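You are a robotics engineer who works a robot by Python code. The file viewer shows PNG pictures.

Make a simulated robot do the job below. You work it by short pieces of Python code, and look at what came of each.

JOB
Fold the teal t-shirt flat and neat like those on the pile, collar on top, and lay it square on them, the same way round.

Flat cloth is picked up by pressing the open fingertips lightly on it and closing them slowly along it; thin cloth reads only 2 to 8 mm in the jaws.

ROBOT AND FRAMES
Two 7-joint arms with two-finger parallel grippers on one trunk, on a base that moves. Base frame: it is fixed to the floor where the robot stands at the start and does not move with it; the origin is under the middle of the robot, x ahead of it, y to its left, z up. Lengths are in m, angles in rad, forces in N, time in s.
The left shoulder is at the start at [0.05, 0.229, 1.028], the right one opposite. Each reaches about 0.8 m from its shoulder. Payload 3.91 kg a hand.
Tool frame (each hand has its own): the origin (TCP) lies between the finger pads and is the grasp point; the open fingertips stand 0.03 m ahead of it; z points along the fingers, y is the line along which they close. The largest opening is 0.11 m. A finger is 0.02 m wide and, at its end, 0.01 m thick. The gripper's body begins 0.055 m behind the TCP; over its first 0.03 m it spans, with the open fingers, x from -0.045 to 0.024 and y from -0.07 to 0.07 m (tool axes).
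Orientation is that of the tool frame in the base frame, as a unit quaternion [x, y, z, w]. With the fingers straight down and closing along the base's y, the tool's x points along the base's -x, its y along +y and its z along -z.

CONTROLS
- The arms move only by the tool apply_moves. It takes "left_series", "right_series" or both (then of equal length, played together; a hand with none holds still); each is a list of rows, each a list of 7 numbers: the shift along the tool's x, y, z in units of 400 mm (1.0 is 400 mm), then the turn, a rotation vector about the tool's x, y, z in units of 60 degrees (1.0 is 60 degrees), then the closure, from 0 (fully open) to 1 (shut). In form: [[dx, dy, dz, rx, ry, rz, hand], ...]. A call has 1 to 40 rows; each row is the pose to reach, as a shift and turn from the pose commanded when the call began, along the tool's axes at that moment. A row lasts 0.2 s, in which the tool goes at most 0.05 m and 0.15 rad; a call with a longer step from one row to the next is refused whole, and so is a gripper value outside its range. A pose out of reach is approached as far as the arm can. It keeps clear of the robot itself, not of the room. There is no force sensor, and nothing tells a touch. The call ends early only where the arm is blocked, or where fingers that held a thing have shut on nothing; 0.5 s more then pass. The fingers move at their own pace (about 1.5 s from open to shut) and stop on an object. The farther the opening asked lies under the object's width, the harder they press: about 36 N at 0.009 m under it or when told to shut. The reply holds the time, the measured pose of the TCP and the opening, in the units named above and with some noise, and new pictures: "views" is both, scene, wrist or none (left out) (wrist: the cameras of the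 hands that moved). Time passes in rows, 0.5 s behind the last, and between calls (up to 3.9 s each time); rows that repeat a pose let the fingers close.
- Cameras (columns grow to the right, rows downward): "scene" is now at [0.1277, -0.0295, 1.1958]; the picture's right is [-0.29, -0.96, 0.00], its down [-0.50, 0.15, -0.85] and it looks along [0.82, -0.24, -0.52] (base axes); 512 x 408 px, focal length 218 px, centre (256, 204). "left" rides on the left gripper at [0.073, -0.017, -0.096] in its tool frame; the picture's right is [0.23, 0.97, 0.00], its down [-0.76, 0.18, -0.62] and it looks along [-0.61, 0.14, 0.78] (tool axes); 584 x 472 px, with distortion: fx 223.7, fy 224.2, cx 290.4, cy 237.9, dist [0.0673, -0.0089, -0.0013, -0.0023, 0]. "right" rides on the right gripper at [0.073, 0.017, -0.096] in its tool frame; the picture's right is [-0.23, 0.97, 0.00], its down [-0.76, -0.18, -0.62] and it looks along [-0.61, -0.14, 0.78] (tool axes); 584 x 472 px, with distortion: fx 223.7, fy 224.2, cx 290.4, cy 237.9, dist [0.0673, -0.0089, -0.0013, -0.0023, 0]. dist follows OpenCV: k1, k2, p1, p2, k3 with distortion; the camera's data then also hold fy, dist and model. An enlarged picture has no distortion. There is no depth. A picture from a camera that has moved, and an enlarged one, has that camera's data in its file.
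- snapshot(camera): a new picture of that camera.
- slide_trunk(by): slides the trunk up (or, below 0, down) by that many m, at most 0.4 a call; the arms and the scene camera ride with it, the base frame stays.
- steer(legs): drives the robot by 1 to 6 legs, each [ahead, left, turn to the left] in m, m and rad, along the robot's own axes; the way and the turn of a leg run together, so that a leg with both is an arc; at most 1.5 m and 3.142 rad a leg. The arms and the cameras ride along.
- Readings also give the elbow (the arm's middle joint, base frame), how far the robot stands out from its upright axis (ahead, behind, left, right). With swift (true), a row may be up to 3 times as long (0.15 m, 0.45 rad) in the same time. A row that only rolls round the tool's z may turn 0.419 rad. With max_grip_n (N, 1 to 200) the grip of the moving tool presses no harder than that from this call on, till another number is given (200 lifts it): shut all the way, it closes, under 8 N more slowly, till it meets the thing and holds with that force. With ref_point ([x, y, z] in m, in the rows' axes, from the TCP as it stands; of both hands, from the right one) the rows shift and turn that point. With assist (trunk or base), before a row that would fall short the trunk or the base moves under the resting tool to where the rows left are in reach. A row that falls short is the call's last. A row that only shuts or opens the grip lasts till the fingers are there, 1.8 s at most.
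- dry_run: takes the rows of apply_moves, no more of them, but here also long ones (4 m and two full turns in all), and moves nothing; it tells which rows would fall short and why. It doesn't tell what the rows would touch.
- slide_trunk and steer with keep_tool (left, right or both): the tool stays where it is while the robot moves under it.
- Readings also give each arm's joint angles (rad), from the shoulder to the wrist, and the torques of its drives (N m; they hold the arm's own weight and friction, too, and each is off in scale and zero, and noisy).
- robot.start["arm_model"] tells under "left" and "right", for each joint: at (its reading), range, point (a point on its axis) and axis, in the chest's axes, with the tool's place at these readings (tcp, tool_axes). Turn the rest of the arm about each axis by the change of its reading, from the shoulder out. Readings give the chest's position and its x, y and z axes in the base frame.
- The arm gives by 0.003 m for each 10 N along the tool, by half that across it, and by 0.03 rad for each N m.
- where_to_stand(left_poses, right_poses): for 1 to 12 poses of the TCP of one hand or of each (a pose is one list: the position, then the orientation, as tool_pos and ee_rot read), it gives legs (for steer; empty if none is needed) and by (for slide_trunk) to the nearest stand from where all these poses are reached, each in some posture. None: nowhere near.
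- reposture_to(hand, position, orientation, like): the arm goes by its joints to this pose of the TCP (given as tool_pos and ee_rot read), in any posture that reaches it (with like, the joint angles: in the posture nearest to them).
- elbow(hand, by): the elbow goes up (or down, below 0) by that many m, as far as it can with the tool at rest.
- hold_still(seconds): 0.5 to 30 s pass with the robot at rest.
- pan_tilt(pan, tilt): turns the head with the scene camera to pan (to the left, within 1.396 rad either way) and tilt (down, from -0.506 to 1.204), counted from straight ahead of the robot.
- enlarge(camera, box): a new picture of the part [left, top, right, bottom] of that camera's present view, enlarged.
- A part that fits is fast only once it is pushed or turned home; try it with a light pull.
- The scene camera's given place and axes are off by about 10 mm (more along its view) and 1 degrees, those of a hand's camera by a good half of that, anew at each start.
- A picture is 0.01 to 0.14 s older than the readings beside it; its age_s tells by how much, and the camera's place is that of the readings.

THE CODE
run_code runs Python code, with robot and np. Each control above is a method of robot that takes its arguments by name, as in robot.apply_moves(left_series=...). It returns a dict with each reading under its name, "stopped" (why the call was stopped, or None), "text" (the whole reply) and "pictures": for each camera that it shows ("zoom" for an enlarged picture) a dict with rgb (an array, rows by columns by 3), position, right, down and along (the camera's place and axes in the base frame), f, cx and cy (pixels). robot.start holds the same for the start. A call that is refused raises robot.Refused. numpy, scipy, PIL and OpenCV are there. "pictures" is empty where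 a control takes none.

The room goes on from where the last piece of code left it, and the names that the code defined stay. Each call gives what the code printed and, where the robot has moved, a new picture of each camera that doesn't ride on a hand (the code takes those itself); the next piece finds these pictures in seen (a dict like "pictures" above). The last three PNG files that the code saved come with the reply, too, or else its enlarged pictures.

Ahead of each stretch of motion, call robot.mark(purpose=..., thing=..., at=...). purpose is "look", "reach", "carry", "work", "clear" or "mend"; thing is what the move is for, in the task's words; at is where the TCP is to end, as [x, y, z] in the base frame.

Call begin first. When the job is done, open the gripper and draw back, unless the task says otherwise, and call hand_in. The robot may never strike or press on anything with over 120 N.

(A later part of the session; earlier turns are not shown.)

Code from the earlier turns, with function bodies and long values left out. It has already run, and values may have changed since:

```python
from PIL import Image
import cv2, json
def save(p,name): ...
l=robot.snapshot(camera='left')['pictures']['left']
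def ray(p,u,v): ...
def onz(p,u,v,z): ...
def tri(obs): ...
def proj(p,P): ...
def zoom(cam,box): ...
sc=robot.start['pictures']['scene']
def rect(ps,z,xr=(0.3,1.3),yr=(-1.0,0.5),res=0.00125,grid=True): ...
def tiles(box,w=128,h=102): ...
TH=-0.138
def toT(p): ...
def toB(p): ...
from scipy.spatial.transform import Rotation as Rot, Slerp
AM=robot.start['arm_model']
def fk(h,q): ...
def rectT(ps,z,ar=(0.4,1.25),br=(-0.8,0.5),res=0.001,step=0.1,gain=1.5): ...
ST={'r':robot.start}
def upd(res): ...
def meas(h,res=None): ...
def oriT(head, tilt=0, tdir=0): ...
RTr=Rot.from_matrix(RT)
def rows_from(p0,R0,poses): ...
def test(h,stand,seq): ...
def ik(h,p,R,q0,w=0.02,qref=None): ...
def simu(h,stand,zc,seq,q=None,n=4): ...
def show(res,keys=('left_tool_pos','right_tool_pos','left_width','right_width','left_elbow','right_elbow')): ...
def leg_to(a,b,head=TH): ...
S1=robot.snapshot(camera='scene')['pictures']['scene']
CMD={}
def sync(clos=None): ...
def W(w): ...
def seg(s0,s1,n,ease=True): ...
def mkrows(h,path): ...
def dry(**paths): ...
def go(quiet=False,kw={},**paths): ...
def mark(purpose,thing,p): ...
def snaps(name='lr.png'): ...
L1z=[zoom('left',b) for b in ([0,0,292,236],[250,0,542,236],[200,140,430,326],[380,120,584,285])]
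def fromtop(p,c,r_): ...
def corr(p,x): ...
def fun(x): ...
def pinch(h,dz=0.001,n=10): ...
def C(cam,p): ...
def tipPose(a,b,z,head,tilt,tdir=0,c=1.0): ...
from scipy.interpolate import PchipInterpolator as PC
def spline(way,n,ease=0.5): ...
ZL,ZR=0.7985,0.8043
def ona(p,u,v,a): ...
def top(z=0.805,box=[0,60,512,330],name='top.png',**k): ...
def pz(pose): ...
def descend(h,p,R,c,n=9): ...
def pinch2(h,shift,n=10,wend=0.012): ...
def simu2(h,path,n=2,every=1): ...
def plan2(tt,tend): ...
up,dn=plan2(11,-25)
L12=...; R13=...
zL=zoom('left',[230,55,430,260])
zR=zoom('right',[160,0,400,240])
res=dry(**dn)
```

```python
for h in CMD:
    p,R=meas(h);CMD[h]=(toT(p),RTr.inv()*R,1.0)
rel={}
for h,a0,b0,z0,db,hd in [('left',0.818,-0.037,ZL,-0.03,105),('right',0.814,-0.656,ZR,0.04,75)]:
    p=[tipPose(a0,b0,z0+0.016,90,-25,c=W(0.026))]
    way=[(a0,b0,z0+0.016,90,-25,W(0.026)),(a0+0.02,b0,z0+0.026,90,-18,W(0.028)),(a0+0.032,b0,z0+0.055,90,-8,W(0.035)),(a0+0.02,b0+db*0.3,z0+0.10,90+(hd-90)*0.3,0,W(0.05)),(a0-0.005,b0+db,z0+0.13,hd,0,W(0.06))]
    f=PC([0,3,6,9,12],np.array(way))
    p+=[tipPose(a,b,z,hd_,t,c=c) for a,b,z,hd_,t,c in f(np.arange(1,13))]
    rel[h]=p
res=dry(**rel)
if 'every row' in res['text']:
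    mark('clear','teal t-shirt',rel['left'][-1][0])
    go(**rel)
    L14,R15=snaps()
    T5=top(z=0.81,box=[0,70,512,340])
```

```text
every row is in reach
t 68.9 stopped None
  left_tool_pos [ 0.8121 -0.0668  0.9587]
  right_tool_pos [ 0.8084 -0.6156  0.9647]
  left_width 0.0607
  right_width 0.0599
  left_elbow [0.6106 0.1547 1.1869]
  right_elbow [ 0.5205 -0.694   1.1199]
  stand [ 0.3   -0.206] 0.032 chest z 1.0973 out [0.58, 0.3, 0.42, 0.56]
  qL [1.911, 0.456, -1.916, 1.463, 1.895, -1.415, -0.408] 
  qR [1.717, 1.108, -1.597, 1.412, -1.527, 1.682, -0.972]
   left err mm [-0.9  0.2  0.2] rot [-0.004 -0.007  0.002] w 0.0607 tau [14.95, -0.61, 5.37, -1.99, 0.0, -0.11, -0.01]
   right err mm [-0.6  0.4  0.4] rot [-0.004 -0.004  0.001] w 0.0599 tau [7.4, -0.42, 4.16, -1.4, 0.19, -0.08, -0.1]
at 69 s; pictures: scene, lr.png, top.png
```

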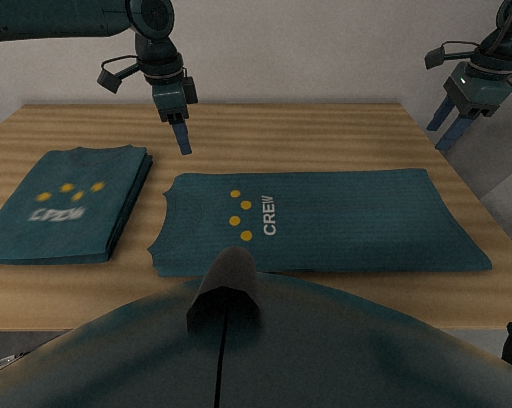

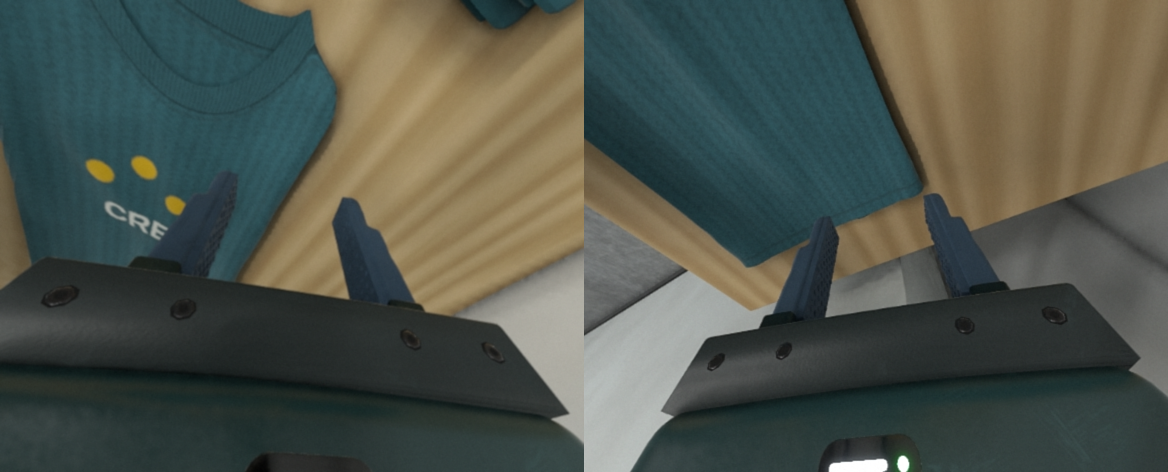

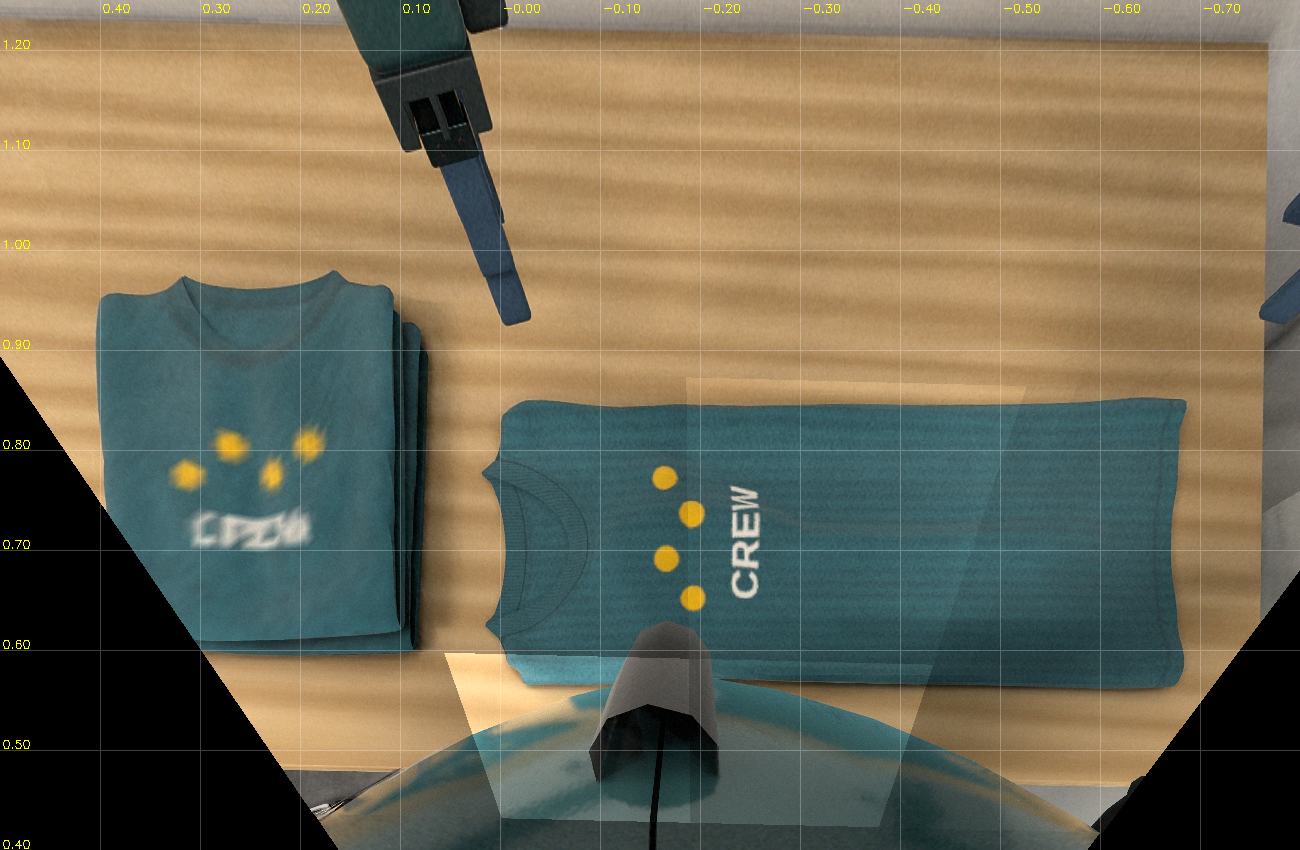

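```python
def ft(p,c,r_,z): return tuple(proj(p,toB([1.25-r_/1000,0.5-c/1000,z]))[0])
S5=T5[0]
P0=dict(tL=(179,269),tR=(329,261),FL=(101,278),FR=(390,266),NR=(401,612),NL=(109,612),d1=(186,453),d2=(230,425),d3=(271,455),d4=(310,421))
P1=dict(tL=(163,271),tR=(316,264),FL=(78,287),FR=(371,276),NR=(384,624),d1=(164,466),d2=(209,436),d3=(250,466),d4=(287,433))
P5=dict(tL=(184,276),tR=(334,270),FL=(101,296),FR=(390,287),NR=(400,631),d1=(187,474),d2=(231,445),d3=(272,474),d4=(310,443))
PL=dict(NR=(240,112),NL=(553,183),FL=(280,457),d1=(336,319),d2=(274,334),d3=(255,303),d4=(200,321))
PILE={}
for n in P0:
    ob=[(C('scene',sc),*ft(sc,*P0[n],0.797))]
    if n in P1: ob+=[(C('scene',S1),*ft(S1,*P1[n],0.797)),(S5,*ft(S5,*P5[n],0.81))]
    if n in PL: ob+=[(C('left',L1z[3]),*PL[n])]
    x,e=tri(ob);PILE[n]=toT(x);print(n,toT(x).round(3),e)
def hover(h,p,R,c,n):
    return seg(CMD[h],(np.array(p,float),R,c),n)
pl=hover('left',[0.590,-0.335,0.89],oriT(180),W(0.06),14);pr=hover('right',[0.815,-0.335,0.895],oriT(0),W(0.06),14)
dry(left=pl,right=pr)
simu2('left',pl,n=1,every=4);simu2('right',pr,n=1,every=4)
```

```text
tL [0.957 0.3   0.822] [0.0013, 0.0009, 0.0011]
tR [0.965 0.156 0.82 ] [0.0008, 0.0006, 0.0007]
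FL [0.925 0.364 0.832] [0.0011, 0.0015, 0.0016, 0.0019]
FR [0.934 0.094 0.831] [0.0004, 0.0007, 0.0006]
NR [0.611 0.085 0.829] [0.0002, 0.0006, 0.0012, 0.0006]
NL [0.608 0.352 0.831] [0.002, 0.002]
d1 [0.753 0.281 0.835] [0.0005, 0.0005, 0.001, 0.0005]
d2 [0.781 0.241 0.834] [0.0007, 0.0004, 0.0012, 0.001]
d3 [0.756 0.205 0.832] [0.0005, 0.001, 0.0012, 0.001]
d4 [0.782 0.167 0.835] [0.0006, 0.0013, 0.0016, 0.0009]
every row is in reach
l 4 [ 0.759 -0.132  0.942] err 0.000 0.000 [ 1.94  0.36 -1.94  1.63  1.91 -1.33  0.15] elbow [0.619 0.126 1.197]
l 8 [ 0.682 -0.225  0.918] err 0.000 0.000 [ 1.97  0.11 -1.95  1.75  1.93 -1.2   0.91] elbow [0.63  0.053 1.211]
l 12 [ 0.612 -0.308  0.897] err 0.000 0.000 [ 2.   -0.18 -1.95  1.71  1.97 -1.1   1.54] elbow [ 0.622 -0.037  1.216]
l 14 [ 0.59  -0.335  0.89 ] err 0.000 0.000 [ 2.01 -0.28 -1.94  1.67  1.99 -1.08  1.73] elbow [ 0.614 -0.067  1.215]
r 4 [ 0.81  -0.548  0.948] err 0.000 0.000 [ 1.69  1.03 -1.61  1.52 -1.51  1.64 -0.47] elbow [ 0.541 -0.68   1.117]
r 8 [ 0.813 -0.451  0.923] err 0.000 0.000 [ 1.64  0.85 -1.62  1.59 -1.52  1.57  0.23] elbow [ 0.582 -0.644  1.112]
r 12 [ 0.814 -0.363  0.902] err 0.000 0.000 [ 1.61  0.64 -1.64  1.56 -1.54  1.52  0.81] elbow [ 0.622 -0.593  1.105]
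r 14 [ 0.815 -0.335  0.895] err 0.000 0.000 [ 1.59  0.57 -1.64  1.53 -1.55  1.51  0.98] elbow [ 0.633 -0.574  1.102]
at 69 s; pictures: scene
```

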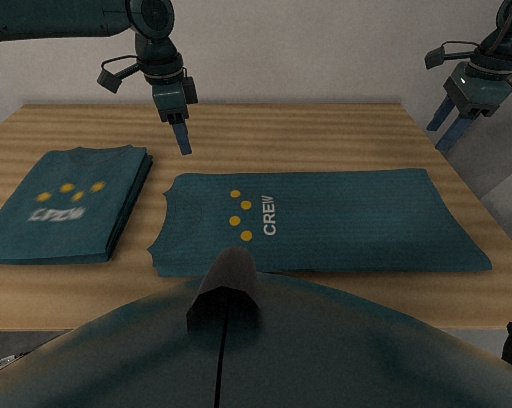

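```python
pl=hover('left',[0.589,-0.335,0.882],oriT(180),W(0.06),14);pr=hover('right',[0.816,-0.335,0.888],oriT(0),W(0.06),14)
mark('reach','teal t-shirt, middle of both folded edges',pl[-1][0])
go(left=pl,right=pr)
L15,R16=snaps()
Image.fromarray(np.hstack([rectT([C('left',L15)],0.815,ar=(0.5,0.9),br=(-0.55,-0.12),res=0.00075,step=0.05,gain=1.2),rectT([C('right',R16)],0.815,ar=(0.5,0.9),br=(-0.55,-0.12),res=0.00075,step=0.05,gain=1.4)])).save('top.png')
```

```text
t 72.2 stopped None
  left_tool_pos [ 0.588  -0.3341  0.8821]
  right_tool_pos [ 0.8166 -0.3349  0.8873]
  left_width 0.0607
  right_width 0.0599
  left_elbow [ 0.6163 -0.068   1.208 ]
  right_elbow [ 0.6328 -0.5734  1.0982]
  stand [ 0.3   -0.206] 0.032 chest z 1.0971 out [0.61, 0.3, 0.3, 0.44]
  qL [1.984, -0.278, -1.946, 1.677, 1.967, -1.073, 1.742] 
  qR [1.578, 0.571, -1.644, 1.52, -1.56, 1.499, 0.986]
   left err mm [-1.   0.9  0.1] rot [-0.     0.002 -0.   ] w 0.0607 tau [10.16, 4.04, 4.61, -1.63, 0.02, 0.04, -0.03]
   right err mm [ 0.6  0.1 -0.7] rot [ 0.002  0.    -0.004] w 0.0599 tau [9.49, 1.39, 4.42, -0.58, 0.19, -0.15, -0.11]
at 72 s; pictures: scene, lr.png, top.png
```

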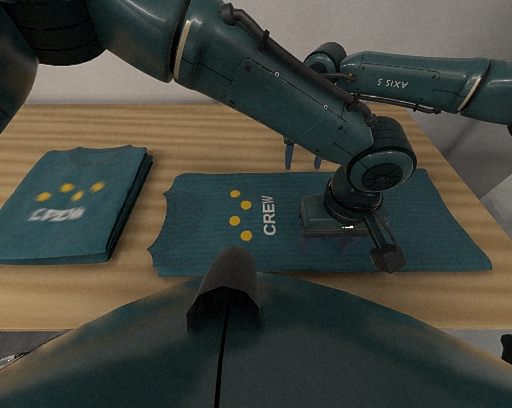

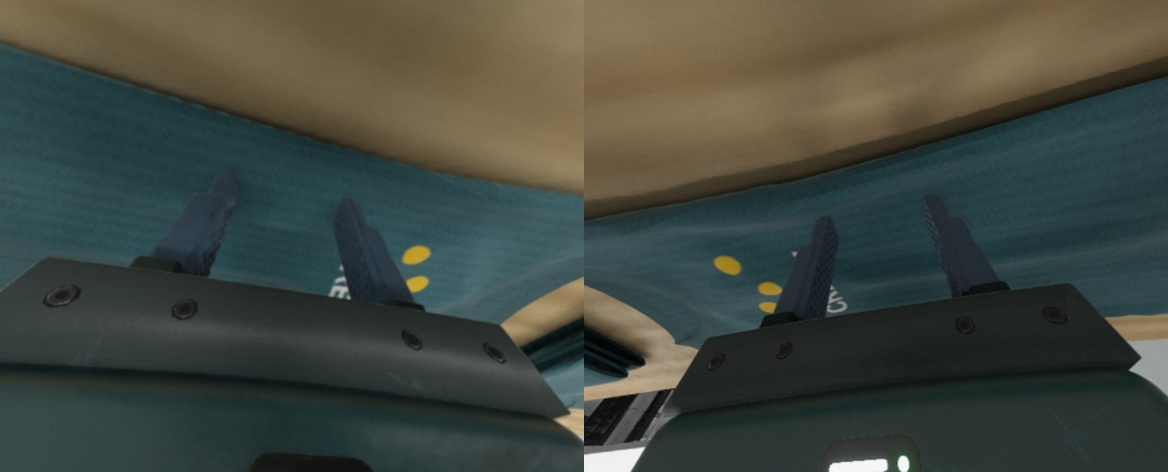

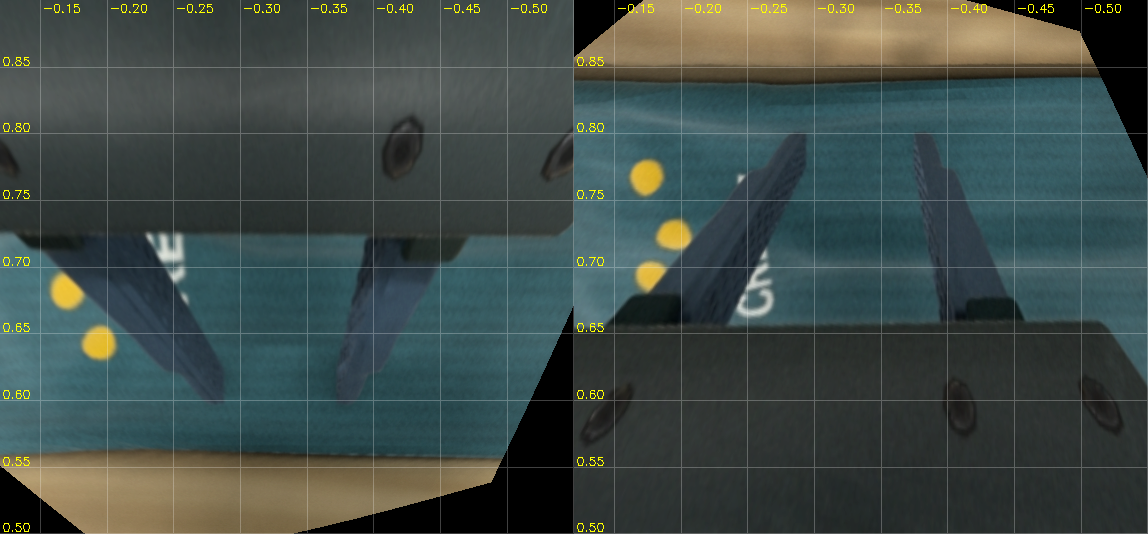

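```python
pl=descend('left',[0.585,-0.335,0.8265],oriT(180),W(0.06),7);pr=descend('right',[0.815,-0.335,0.832],oriT(0),W(0.06),7)
mark('reach','teal t-shirt, middle of both folded edges',pl[-1][0])
go(left=pl,right=pr)
L16,R17=snaps()
```

```text
t 74.2 stopped None
  left_tool_pos [ 0.5841 -0.3349  0.8324]
  right_tool_pos [ 0.816  -0.3349  0.8361]
  left_width 0.0596
  right_width 0.0599
  left_elbow [ 0.6348 -0.0643  1.1469]
  right_elbow [ 0.6343 -0.5692  1.0729]
  stand [ 0.3   -0.206] 0.032 chest z 1.0965 out [0.61, 0.3, 0.3, 0.44]
  qL [1.768, -0.269, -1.95, 1.667, 1.728, -1.121, 1.831] 
  qR [1.494, 0.557, -1.684, 1.496, -1.63, 1.41, 0.983]
   left err mm [-0.9  0.1  5.9] rot [-0.012 -0.007 -0.002] w 0.0596 tau [7.72, 0.8, 1.1, 0.05, -0.02, 0.06, 0.02]
   right err mm [1.  0.1 4.1] rot [-0.002 -0.006 -0.004] w 0.0599 tau [7.21, 0.51, 2.48, -0.36, 0.26, -0.37, -0.07]
at 74 s; pictures: scene, lr.png
```

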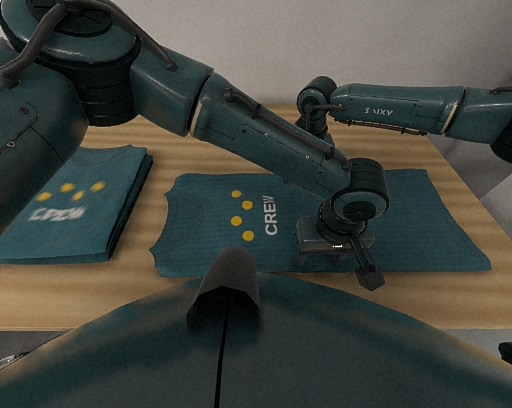

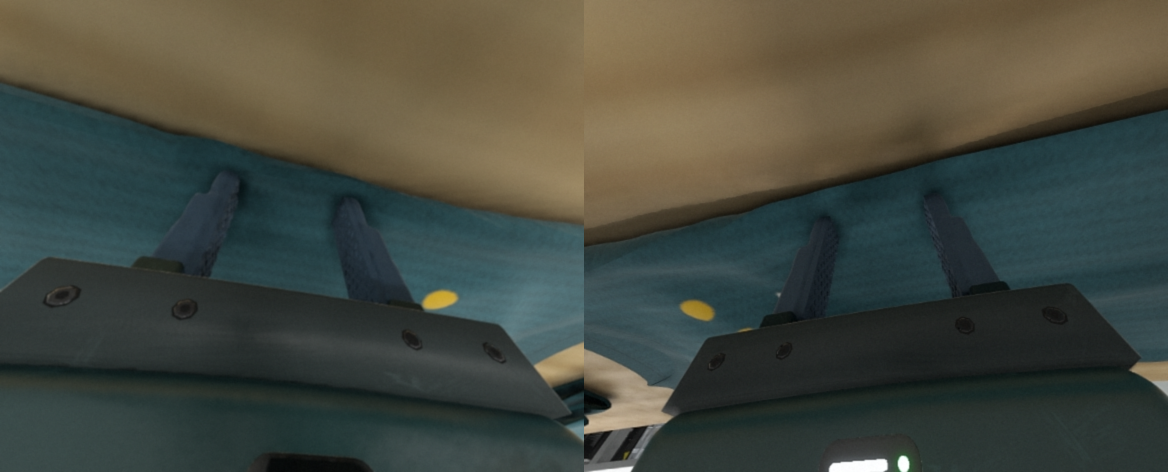

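```python
def pinch3(h,dz,n=9,wend=0.014):
    p,R,c=CMD[h];w0=0.11*(1-c);out=[]
    for i in range(1,n+1): out.append((p+np.array([0,0,dz*min(1,i/2)]),R,W(w0+(wend-w0)*i/n)))
    return out+[(p+np.array([0,0,dz]),R,1.0)]
mark('work','teal t-shirt, pinch the middle fold line',CMD['left'][0])
go(left=pinch3('left',0.0025),right=pinch3('right',0.0008))
L17,R18=snaps()
Image.fromarray(np.hstack([zoom('left',[190,90,390,252])['rgb'],zoom('right',[190,110,390,272])['rgb']])).save('a.png')
```

```text
t 82.5 stopped None
  left_tool_pos [ 0.5845 -0.3346  0.8328]
  right_tool_pos [ 0.816  -0.3341  0.8364]
  left_width 0.0088
  right_width 0.0085
  left_elbow [ 0.6349 -0.0654  1.1462]
  right_elbow [ 0.6343 -0.5692  1.074 ]
  stand [ 0.3   -0.206] 0.032 chest z 1.0964 out [0.61, 0.3, 0.3, 0.44]
  qL [1.765, -0.271, -1.946, 1.658, 1.738, -1.133, 1.826] 
  qR [1.496, 0.557, -1.682, 1.496, -1.628, 1.414, 0.979]
   left err mm [-0.5  0.4  3.8] rot [-0.002 -0.     0.002] w 0.0088 tau [8.78, 0.92, 2.62, -0.39, 0.0, 0.14, -0.01]
   right err mm [1.  0.9 3.6] rot [-0.002 -0.004  0.002] w 0.0085 tau [7.48, 1.08, 2.67, -0.74, 0.1, -0.17, -0.05]
at 83 s; pictures: scene, lr.png, a.png
```

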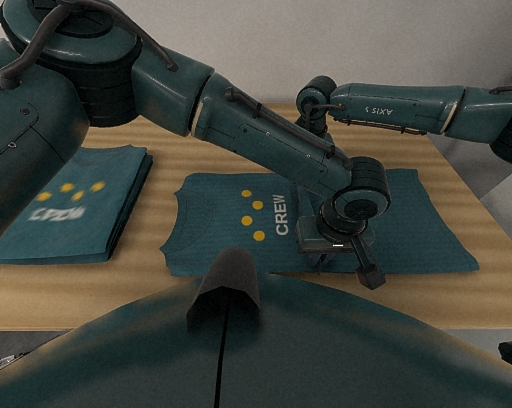

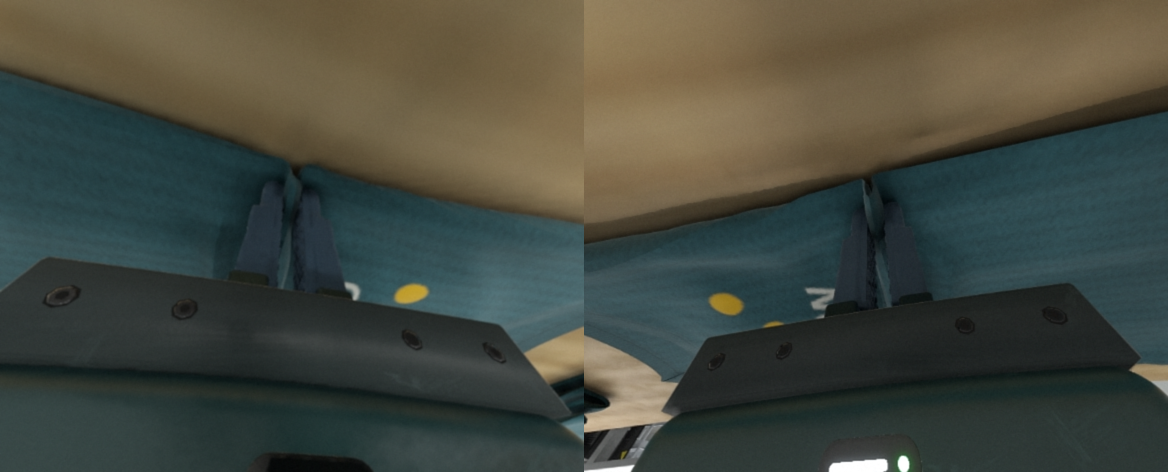

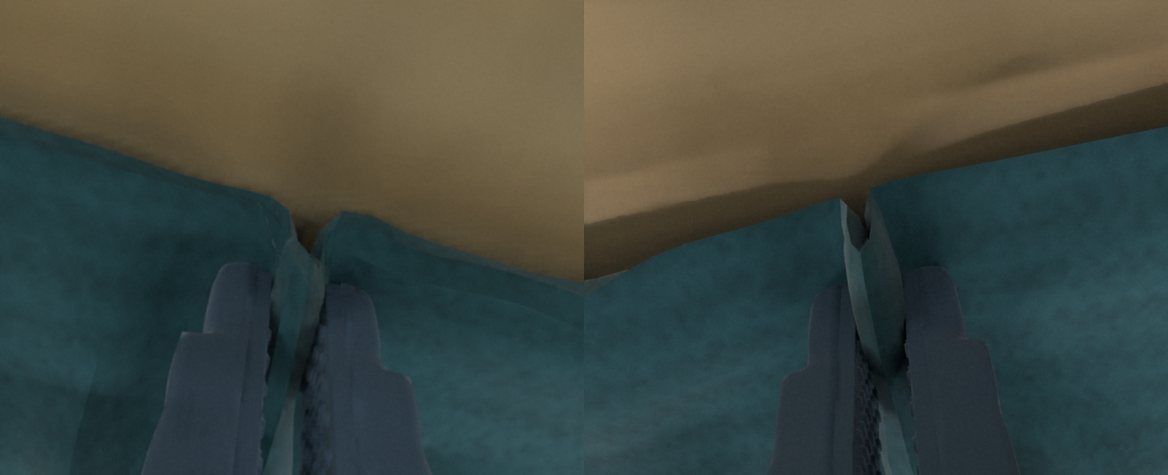

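```python
def wts(L,R):
    res=robot.where_to_stand(left_poses=[pz(p) for p in L],right_poses=[pz(p) for p in R]);return res['text'].replace('\n',' ')
for a,z in [(0.90,1.10),(0.93,1.10),(0.93,1.15),(0.97,1.12),(1.0,1.12)]:
    print(a,z,wts([tipPose(a,0.0,z,90,0)],[tipPose(a,-0.42,z,-90,0)]))
for t in (20,35):
    print('pile',t,wts([tipPose(1.0,0.337,1.14,90,t),tipPose(0.63,0.337,0.86,90,35)],[tipPose(1.0,0.107,1.14,-90,t),tipPose(0.63,0.107,0.86,-90,35)]))
print(ST['r']['trunk travel left (down, up)'])
Image.fromarray(cv2.resize(L12['rgb'][:270,:260],None,fx=3,fy=3,interpolation=cv2.INTER_CUBIC)).save('a.png')
Image.fromarray(cv2.resize(l['rgb'][40:350,390:],None,fx=2.5,fy=2.5,interpolation=cv2.INTER_CUBIC)).save('b.png')
for uv in [(107,220),(100,180),(60,130),(200,85),(150,38),(150,110),(200,190)]:
    o,d=ray(C('left',L12),*uv);print(uv,[toT(o+d*s).round(2).tolist() for s in (0.35,0.45,0.55,0.7,0.85)])
```

```text
0.9 1.1 legs: [] by: 0.1
0.93 1.1 legs: None by: None
0.93 1.15 legs: None by: None
0.97 1.12 legs: None by: None
1.0 1.12 legs: None by: None
pile 20 legs: None by: None
pile 35 legs: None by: None
[-0.317, 0.186]
(107, 220) [[0.39, -0.17, 0.93], [0.34, -0.23, 0.87], [0.29, -0.29, 0.8], [0.22, -0.37, 0.71], [0.15, -0.46, 0.61]]
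(100, 180) [[0.38, -0.13, 0.91], [0.33, -0.18, 0.84], [0.28, -0.23, 0.77], [0.2, -0.3, 0.66], [0.12, -0.37, 0.56]]
(60, 130) [[0.36, -0.09, 0.91], [0.3, -0.12, 0.83], [0.24, -0.16, 0.76], [0.15, -0.21, 0.65], [0.06, -0.26, 0.54]]
(200, 85) [[0.47, -0.03, 0.83], [0.44, -0.04, 0.73], [0.41, -0.06, 0.64], [0.37, -0.08, 0.5], [0.33, -0.11, 0.36]]
(150, 38) [[0.43, 0.0, 0.84], [0.39, -0.01, 0.75], [0.35, -0.01, 0.66], [0.29, -0.03, 0.52], [0.23, -0.04, 0.38]]
(150, 110) [[0.42, -0.06, 0.86], [0.38, -0.09, 0.77], [0.34, -0.11, 0.68], [0.28, -0.15, 0.55], [0.21, -0.19, 0.42]]
(200, 190) [[0.48, -0.14, 0.87], [0.45, -0.19, 0.79], [0.43, -0.24, 0.7], [0.39, -0.32, 0.58], [0.35, -0.39, 0.46]]
at 83 s; pictures: scene, a.png, b.png
```

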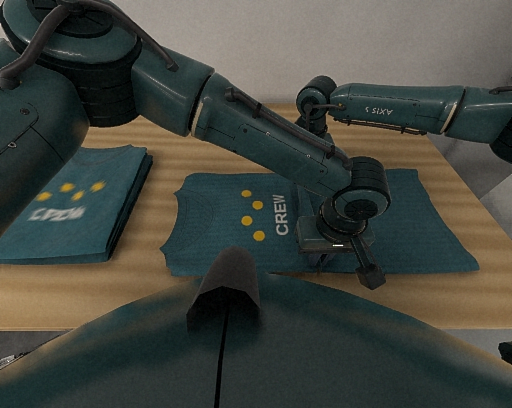

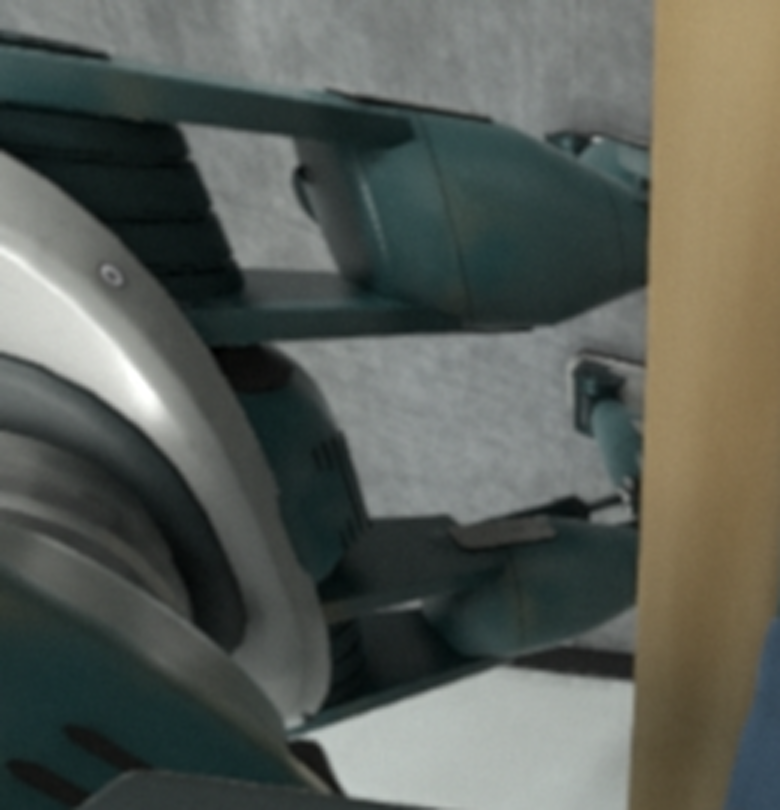

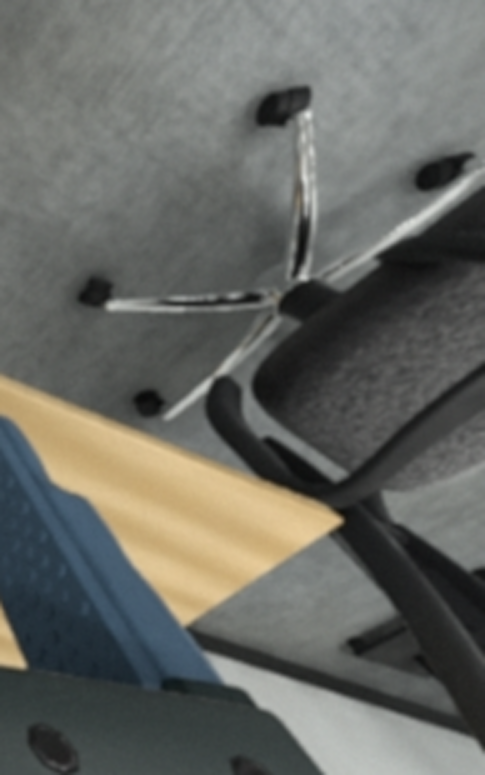

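```python
for a in (0.75,0.85,0.92,0.96):
    print('pile',a,wts([tipPose(a,0.337,1.14,90,35)],[tipPose(a,0.107,1.14,-90,35)]))
HW=0.116
def pair(a,b,z,yaw,tilt,c=1.0,hw=None):
    # a,b,z: middle of the two fingertips (true height); yaw: heading of the line from right to left hand; fingers lean toward yaw-90
    hw=hw or HW;d=np.array([np.cos(np.radians(yaw)),np.sin(np.radians(yaw))])*hw
    return dict(left=tipPose(a+d[0],b+d[1],z-0.0005,yaw,tilt,yaw-90,c),right=tipPose(a-d[0],b-d[1],z+0.003,yaw-180,tilt,yaw-90,c))
def pairs(rows):
    ps=[pair(*r_) for r_ in rows];return {h:[p[h] for p in ps] for h in ('left','right')}
def simu3(h,path,stand,zc,q,every=3):
    for i,(pt,Rt,c) in enumerate(path):
        Rc=Rot.from_rotvec([0,0,stand[2]]);cp=np.array([stand[0],stand[1],zc])
        for k in range(2): q,e,er,el=ik(h,Rc.inv().apply(pt-cp),Rc.inv()*Rt,q)
        if i%every==every-1 or i==len(path)-1: print(h[0],i+1,np.round(pt,3),'err %.3f %.3f'%(e,er),q.round(2),'elbow',(Rc.apply(el)+cp).round(2))
    return q
f=PC([0,5,10,16,24],np.array([(0.70,-0.335,0.983,180,0),(0.705,-0.315,1.06,180,0),(0.715,-0.28,1.14,174,0),(0.74,-0.245,1.19,140,0),(0.77,-0.205,1.20,90,5)]))
lift=pairs(f(np.arange(1,25)))
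f=PC([0,6,10,16,22],np.array([(0.77,0.225,1.20,90,5),(0.98,0.225,1.19,90,30),(0.99,0.225,1.14,90,32),(0.80,0.222,1.0,90,32),(0.625,0.22,0.855,90,38)]))
lay=pairs(f(np.arange(1,23)))
for h in ('left','right'):
    q=simu3(h,lift[h],(0.30,-0.206,0.032),1.27,np.array(ST['r'][h+'_joint angles']),4)
    q=simu3(h,lay[h],(0.29,0.222,0),1.27,q,4)
```

```text
pile 0.75 legs: [[0.0, 0.15, 0.0], [0.0, 0.0, 0.262]] by: 0.0
pile 0.85 legs: [[0.0, 0.3, 0.0]] by: 0.1
pile 0.92 legs: [[0.0, 0.375, 0.0]] by: 0.1
pile 0.96 legs: [[0.075, 0.525, 0.0]] by: 0.1
l 4 [ 0.588 -0.32   1.074] err 0.000 0.000 [ 1.88 -0.17 -1.82  1.75  1.84 -1.23  1.8 ] elbow [ 0.63 -0.04  1.36]
l 8 [ 0.594 -0.289  1.141] err 0.000 0.000 [ 1.98 -0.03 -1.7   1.82  1.94 -1.35  1.71] elbow [0.63 0.   1.39]
l 12 [ 0.609 -0.24   1.191] err 0.000 0.000 [ 2.02  0.15 -1.61  1.88  2.   -1.47  1.43] elbow [0.62 0.06 1.4 ]
l 16 [ 0.651 -0.17   1.22 ] err 0.000 0.000 [ 1.97  0.37 -1.54  1.89  1.98 -1.62  0.8 ] elbow [0.61 0.13 1.39]
l 20 [ 0.705 -0.12   1.227] err 0.000 0.000 [ 1.92  0.48 -1.52  1.79  1.9  -1.71  0.18] elbow [0.6  0.16 1.37]
l 24 [ 0.767 -0.089  1.229] err 0.000 0.000 [ 1.88  0.51 -1.51  1.62  1.78 -1.72 -0.47] elbow [0.61 0.17 1.36]
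l 4 [0.933 0.341 1.222] err 0.000 0.000 [ 1.82  0.35 -1.6   1.13  1.45 -1.41 -0.78] elbow [0.63 0.54 1.34]
l 8 [0.972 0.341 1.197] err 0.000 0.000 [ 1.77  0.3  -1.63  1.03  1.36 -1.26 -0.8 ] elbow [0.64 0.52 1.33]
l 12 [0.938 0.34  1.125] err 0.000 0.000 [ 1.68  0.41 -1.7   1.3   1.23 -1.18 -0.59] elbow [0.63 0.56 1.3 ]
l 16 [0.784 0.338 1.025] err 0.000 0.000 [ 1.55  0.63 -1.82  1.97  0.87 -1.26 -0.05] elbow [0.6  0.62 1.26]
l 20 [0.664 0.337 0.928] err 0.000 0.000 [ 1.27  0.62 -2.01  2.22  0.37 -1.42  0.32] elbow [0.59 0.62 1.18]
l 22 [0.607 0.336 0.878] err 0.000 0.000 [ 1.09  0.57 -2.14  2.22  0.09 -1.53  0.47] elbow [0.57 0.6  1.14]
r 4 [ 0.82  -0.32   1.077] err 0.000 0.000 [ 1.6   0.52 -1.63  1.49 -1.54  1.53  1.  ] elbow [ 0.64 -0.56  1.28]
r 8 [ 0.826 -0.3    1.144] err 0.000 0.000 [ 1.71  0.44 -1.57  1.4  -1.46  1.65  1.04] elbow [ 0.65 -0.54  1.31]
r 12 [ 0.835 -0.296  1.195] err 0.000 0.000 [ 1.79  0.4  -1.54  1.3  -1.41  1.73  1.19] elbow [ 0.65 -0.52  1.33]
r 16 [ 0.829 -0.32   1.223] err 0.000 0.000 [ 1.85  0.45 -1.55  1.32 -1.36  1.77  1.62] elbow [ 0.64 -0.54  1.35]
r 20 [ 0.805 -0.329  1.23 ] err 0.000 0.000 [ 1.89  0.54 -1.56  1.47 -1.33  1.75  2.12] elbow [ 0.62 -0.57  1.36]
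r 24 [ 0.767 -0.321  1.233] err 0.000 0.000 [ 1.94  0.59 -1.57  1.68 -1.32  1.7   2.71] elbow [ 0.61 -0.58  1.37]
r 4 [0.933 0.109 1.225] err 0.000 0.000 [ 1.86  0.33 -1.66  1.11 -1.65  1.38  2.37] elbow [ 0.63 -0.09  1.35]
r 8 [0.972 0.109 1.2  ] err 0.000 0.000 [ 1.8   0.28 -1.69  1.01 -1.73  1.24  2.35] elbow [ 0.64 -0.07  1.34]
r 12 [0.938 0.108 1.129] err 0.000 0.000 [ 1.72  0.4  -1.76  1.29 -1.86  1.15  2.56] elbow [ 0.63 -0.11  1.31]
r 16 [0.784 0.106 1.028] err 0.000 0.000 [ 1.38  0.65 -1.61  1.97 -2.33  1.37  2.98] elbow [ 0.59 -0.18  1.22]
r 20 [0.664 0.105 0.931] err 0.004 0.054 [ 0.75  0.71 -1.4   2.22 -2.84  1.54  2.98] elbow [ 0.51 -0.19  1.09]
r 22 [0.607 0.104 0.882] err 0.019 0.227 [ 0.66  0.74 -1.46  2.23 -2.84  1.48  2.98] elbow [ 0.49 -0.2   1.08]
at 83 s; pictures: scene
```

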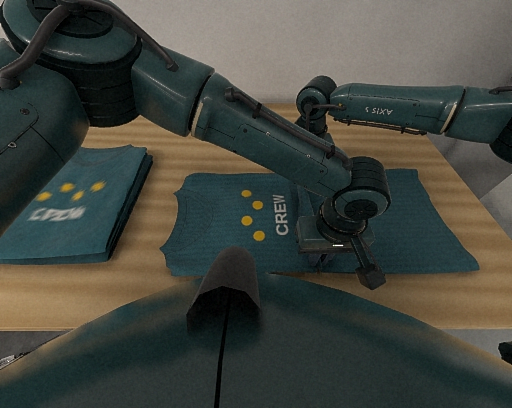

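```python
def margin(h,paths,q):
    rg=np.array(AM[h]['range']);worst=(9,0);emax=0
    for path,stand,zc in paths:
        Rc=Rot.from_rotvec([0,0,stand[2]]);cp=np.array([stand[0],stand[1],zc])
        for pt,Rt,c in path:
            q,e,er,el=ik(h,Rc.inv().apply(pt-cp),Rc.inv()*Rt,q);emax=max(emax,e+er*0.1)
            m=np.minimum(q-rg[:,0],rg[:,1]-q);m[3]=min(m[3],q[3]-0.4)
            if m.min()<worst[0]: worst=(round(float(m.min()),2),int(m.argmin())+1)
    return worst,round(float(emax),3),q
q0={h:np.array(ST['r'][h+'_joint angles']) for h in ('left','right')}
import time;t0=time.time()
for zc in (1.20,1.26):
  f=PC([0,5,10,16,24],np.array([(0.70,-0.335,0.803+zc-1.097,180,0),(0.705,-0.315,1.05,180,0),(0.715,-0.28,1.14,174,0),(0.76,-0.26,1.185,140,5),(0.84,-0.28,1.19,90,15)]))
  lift=pairs(f(np.arange(2,25,2)))
  ql={}
  for h in q0: w,e,ql[h]=margin(h,[(lift[h],(0.30,-0.206,0.032),zc)],q0[h]);print('lift',zc,h,w,e)
  for sa,sb in [(0.27,0.23),(0.27,0.31),(0.30,0.31)]:
    for te in (25,35):
      f=PC([0,4,6,11,16],np.array([(0.54+sa,sb-0.07,1.19,90,15),(0.98,0.225,1.18,90,32),(0.99,0.225,1.14,90,32),(0.80,0.222,1.0,90,25),(0.625,0.22,0.855,90,te)]))
      lay=pairs(f(np.arange(1,17)))
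      print(zc,sa,sb,te,[margin(h,[(lay[h],(sa,sb,0),zc)],ql[h])[:2] for h in q0])
print(time.time()-t0)
```

```text
lift 1.2 left (0.18, 6) 0.0
lift 1.2 right (0.17, 6) 0.0
1.2 0.27 0.23 25 [((0.21, 4), 0.0), ((0.02, 7), 0.0)]
1.2 0.27 0.23 35 [((0.17, 4), 0.0), ((0.02, 7), 0.013)]
1.2 0.27 0.31 25 [((0.04, 4), 0.0), ((0.02, 7), 0.0)]
1.2 0.27 0.31 35 [((0.04, 4), 0.0), ((0.02, 7), 0.007)]
1.2 0.3 0.31 25 [((0.3, 4), 0.0), ((0.02, 7), 0.0)]
1.2 0.3 0.31 35 [((0.27, 4), 0.0), ((0.02, 7), 0.019)]
lift 1.26 left (0.18, 2) 0.0
lift 1.26 right (0.27, 6) 0.0
1.26 0.27 0.23 25 [((0.34, 4), 0.0), ((0.02, 7), 0.0)]
1.26 0.27 0.23 35 [((0.31, 4), 0.0), ((0.02, 7), 0.026)]
1.26 0.27 0.31 25 [((0.24, 4), 0.0), ((0.02, 7), 0.0)]
1.26 0.27 0.31 35 [((0.24, 4), 0.0), ((0.02, 7), 0.021)]
1.26 0.3 0.31 25 [((0.43, 4), 0.0), ((0.02, 7), 0.0)]
1.26 0.3 0.31 35 [((0.36, 3), 0.0), ((0.02, 7), 0.029)]
6.539991855621338
at 83 s; pictures: none, as the robot has not moved
```

```python
mark('work','teal t-shirt, fold in half',[0.595,-0.285,1.19])
show(robot.slide_trunk(by=0.155))
for h in CMD:
    p,R=meas(h);CMD[h]=(toT(p),RTr.inv()*R,1.0)
z0=CMD['left'][0][2]-0.03
print(z0,CMD['right'][0]-CMD['left'][0])
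HW=0.1162
f=PC([0,1],np.array([(0.70,-0.3345,z0,180,0),(0.712,-0.285,1.16,180,0)]))
t=np.arange(1,13)/12;t=0.4*t+0.6*(3*t*t-2*t**3)
lift=pairs(f(t))
res=dry(**lift)
if 'every row' in res['text']: go(**lift)
L18,R19=snaps()
```

```text
t 85.0 stopped None
  left_tool_pos [ 0.5847 -0.3346  0.9835]
  right_tool_pos [ 0.8155 -0.3349  0.9861]
  left_width 0.0085
  right_width 0.0085
  left_elbow [ 0.6343 -0.0663  1.2999]
  right_elbow [ 0.6344 -0.5692  1.2289]
  stand [ 0.3   -0.206] 0.032 chest z 1.252 out [0.61, 0.3, 0.3, 0.44]
  qL [1.763, -0.276, -1.958, 1.656, 1.738, -1.122, 1.826] 
  qR [1.496, 0.555, -1.7, 1.496, -1.625, 1.4, 0.979]
0.9535 [ 0.23084248 -0.00034806  0.0026    ]
every row is in reach
t 87.9 stopped None
  left_tool_pos [ 0.5942 -0.2852  1.1892]
  right_tool_pos [ 0.8274 -0.285   1.1944]
  left_width 0.0085
  right_width 0.0085
  left_elbow [0.6139 0.0145 1.4012]
  right_elbow [ 0.6465 -0.517   1.3228]
  stand [ 0.3   -0.206] 0.032 chest z 1.2508 out [0.62, 0.3, 0.3, 0.39]
  qL [2.079, -0.003, -1.587, 1.759, 2.061, -1.466, 1.696] 
  qR [1.812, 0.375, -1.517, 1.295, -1.389, 1.766, 0.976]
   left err mm [-1.6 -0.2 -0.3] rot [ 0.001 -0.008 -0.004] w 0.0085 tau [11.12, 3.46, 4.86, -2.77, 0.19, 0.0, -0.03]
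   right err mm [-0.8  0.   1.4] rot [ 0.002  0.    -0.   ] w 0.0085 tau [10.98, 0.92, 4.15, -2.2, 0.09, -0.08, 0.0]
at 88 s; pictures: scene, lr.png
```

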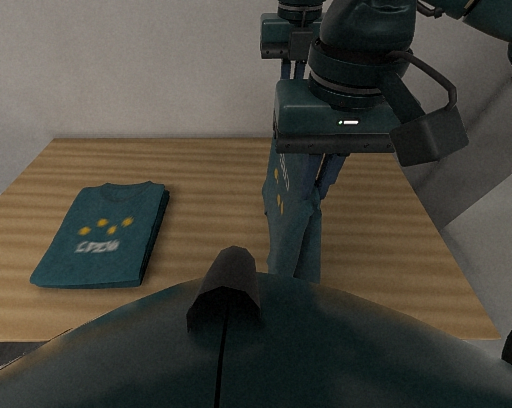

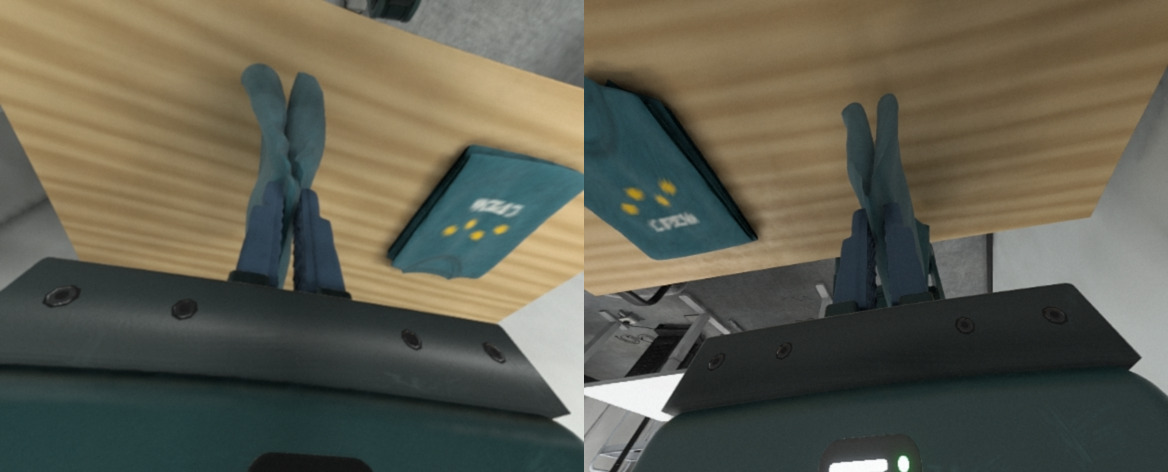

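```python
f=PC([0,0.5,1],np.array([(0.712,-0.285,1.16,180,0),(0.755,-0.245,1.19,135,4),(0.82,-0.205,1.20,91.5,14)]))
t=np.arange(1,23)/22;t=0.3*t+0.7*(3*t*t-2*t**3)
turn=pairs(f(t))
res=dry(**turn)
if 'every row' in res['text']:
    mark('carry','teal t-shirt',turn['left'][-1][0])
    go(**turn)
L19,R20=snaps()
zS=zoom('scene',[150,90,390,281]);save(zS,'a.png')
```

```text
every row is in reach
t 94.9 stopped None
  left_tool_pos [ 0.8091 -0.089   1.2297]
  right_tool_pos [ 0.8147 -0.3215  1.2336]
  left_width 0.0083
  right_width 0.0083
  left_elbow [0.6081 0.1581 1.343 ]
  right_elbow [ 0.6136 -0.5731  1.3529]
  stand [ 0.3   -0.206] 0.032 chest z 1.2523 out [0.56, 0.3, 0.41, 0.44]
  qL [1.89, 0.471, -1.499, 1.543, 1.632, -1.674, -0.504] 
  qR [1.951, 0.569, -1.571, 1.587, -1.456, 1.639, 2.599]
   left err mm [-0.6 -0.   1.1] rot [ 0.002 -0.004 -0.005] w 0.0083 tau [15.38, 0.64, 5.73, -1.0, -0.25, -0.12, 0.01]
   right err mm [-1.1 -0.1  1.5] rot [ 0.004 -0.001 -0.   ] w 0.0083 tau [9.08, 0.68, 4.08, -3.38, -0.08, -0.1, 0.03]
at 95 s; pictures: scene, lr.png, a.png
```

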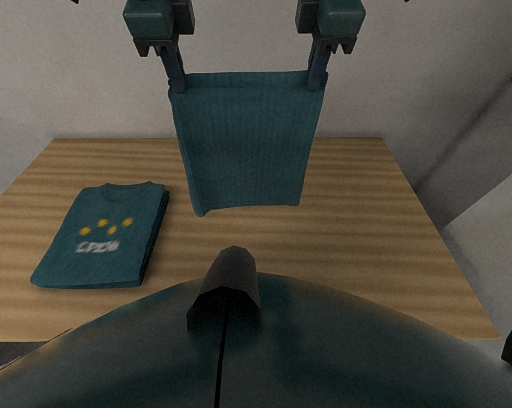

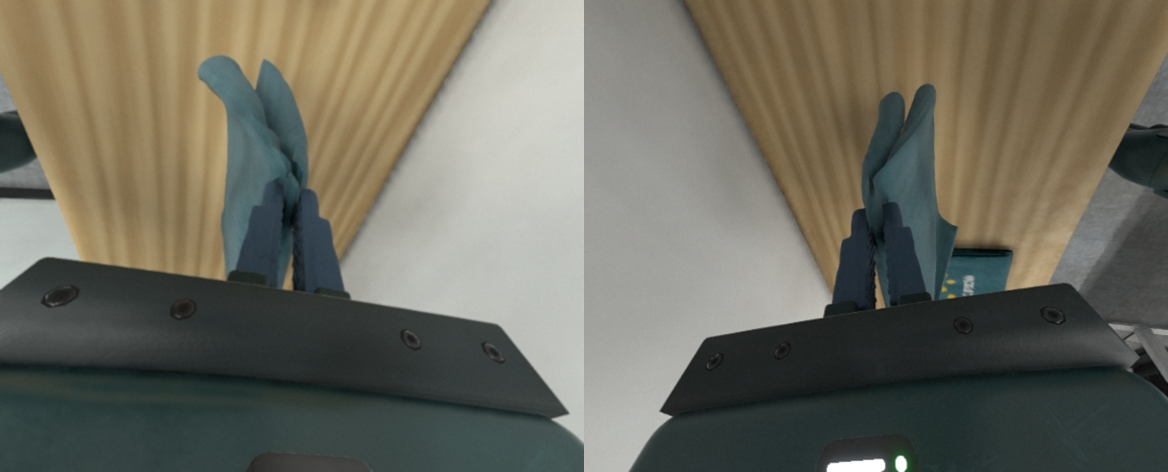

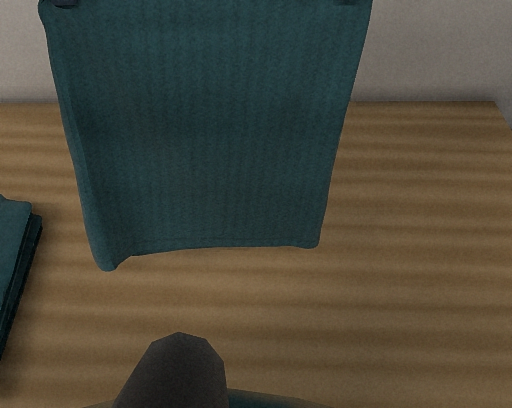

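```python
x,e=tri([(C('scene',zS),107,270),(C('left',L19),200,72),(C('right',R20),372,227)]);print('hem L',toT(x).round(3),e)
x,e=tri([(C('scene',zS),316,246),(C('right',R20),345,87)]);print('hem R',toT(x).round(3),e)
for n,p,cam,uv in [('collar half L',L19,'left',(265,60)),('collar half R',R20,'right',(309,93)),('hem L',L19,'left',(222,57))]: print(n,toT(onz(C(cam,p),*uv,0.90)).round(3))
print('hem mid',ona(C('scene',zS),220,246,0.795).round(3))
print(leg_to(0.29,0.225,TH+0.03))
```

```text
hem L [ 0.754 -0.071  0.896] [0.006, 0.0037, 0.0029]
hem R [ 0.803 -0.341  0.873] [0.0, 0.0]
collar half L [ 0.841 -0.038  0.9  ]
collar half R [ 0.856 -0.347  0.9  ]
hem L [ 0.782 -0.05   0.9  ]
hem mid [ 0.795 -0.208  0.887]
[0.0034528517801249124, 0.43130331355634977, -0.0020000000000000157]
at 95 s; pictures: none, as the robot has not moved
```

```python
mark('carry','teal t-shirt',[0.80,0.342,1.23])
show(robot.steer(legs=[leg_to(0.29,0.226,TH+0.03)]))
sync()
L20,R21=snaps()
T6=top(z=0.832,box=[100,100,412,340],ar=(0.5,1.1),br=(-0.05,0.5),res=0.0007,step=0.05)
```

```text
t 99.3 stopped None
  left_tool_pos [0.797  0.3253 1.2295]
  right_tool_pos [0.8039 0.0934 1.2332]
  left_width 0.0083
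  right_width 0.0083
  left_elbow [0.5951 0.5712 1.3429]
  right_elbow [ 0.6049 -0.1603  1.3529]
  stand [0.289 0.21 ] 0.037 chest z 1.252 out [0.55, 0.3, 0.41, 0.44]
  qL [1.89, 0.469, -1.499, 1.543, 1.632, -1.674, -0.503] 
  qR [1.95, 0.569, -1.571, 1.587, -1.456, 1.639, 2.599]
at 100 s; pictures: scene, lr.png, top.png
```

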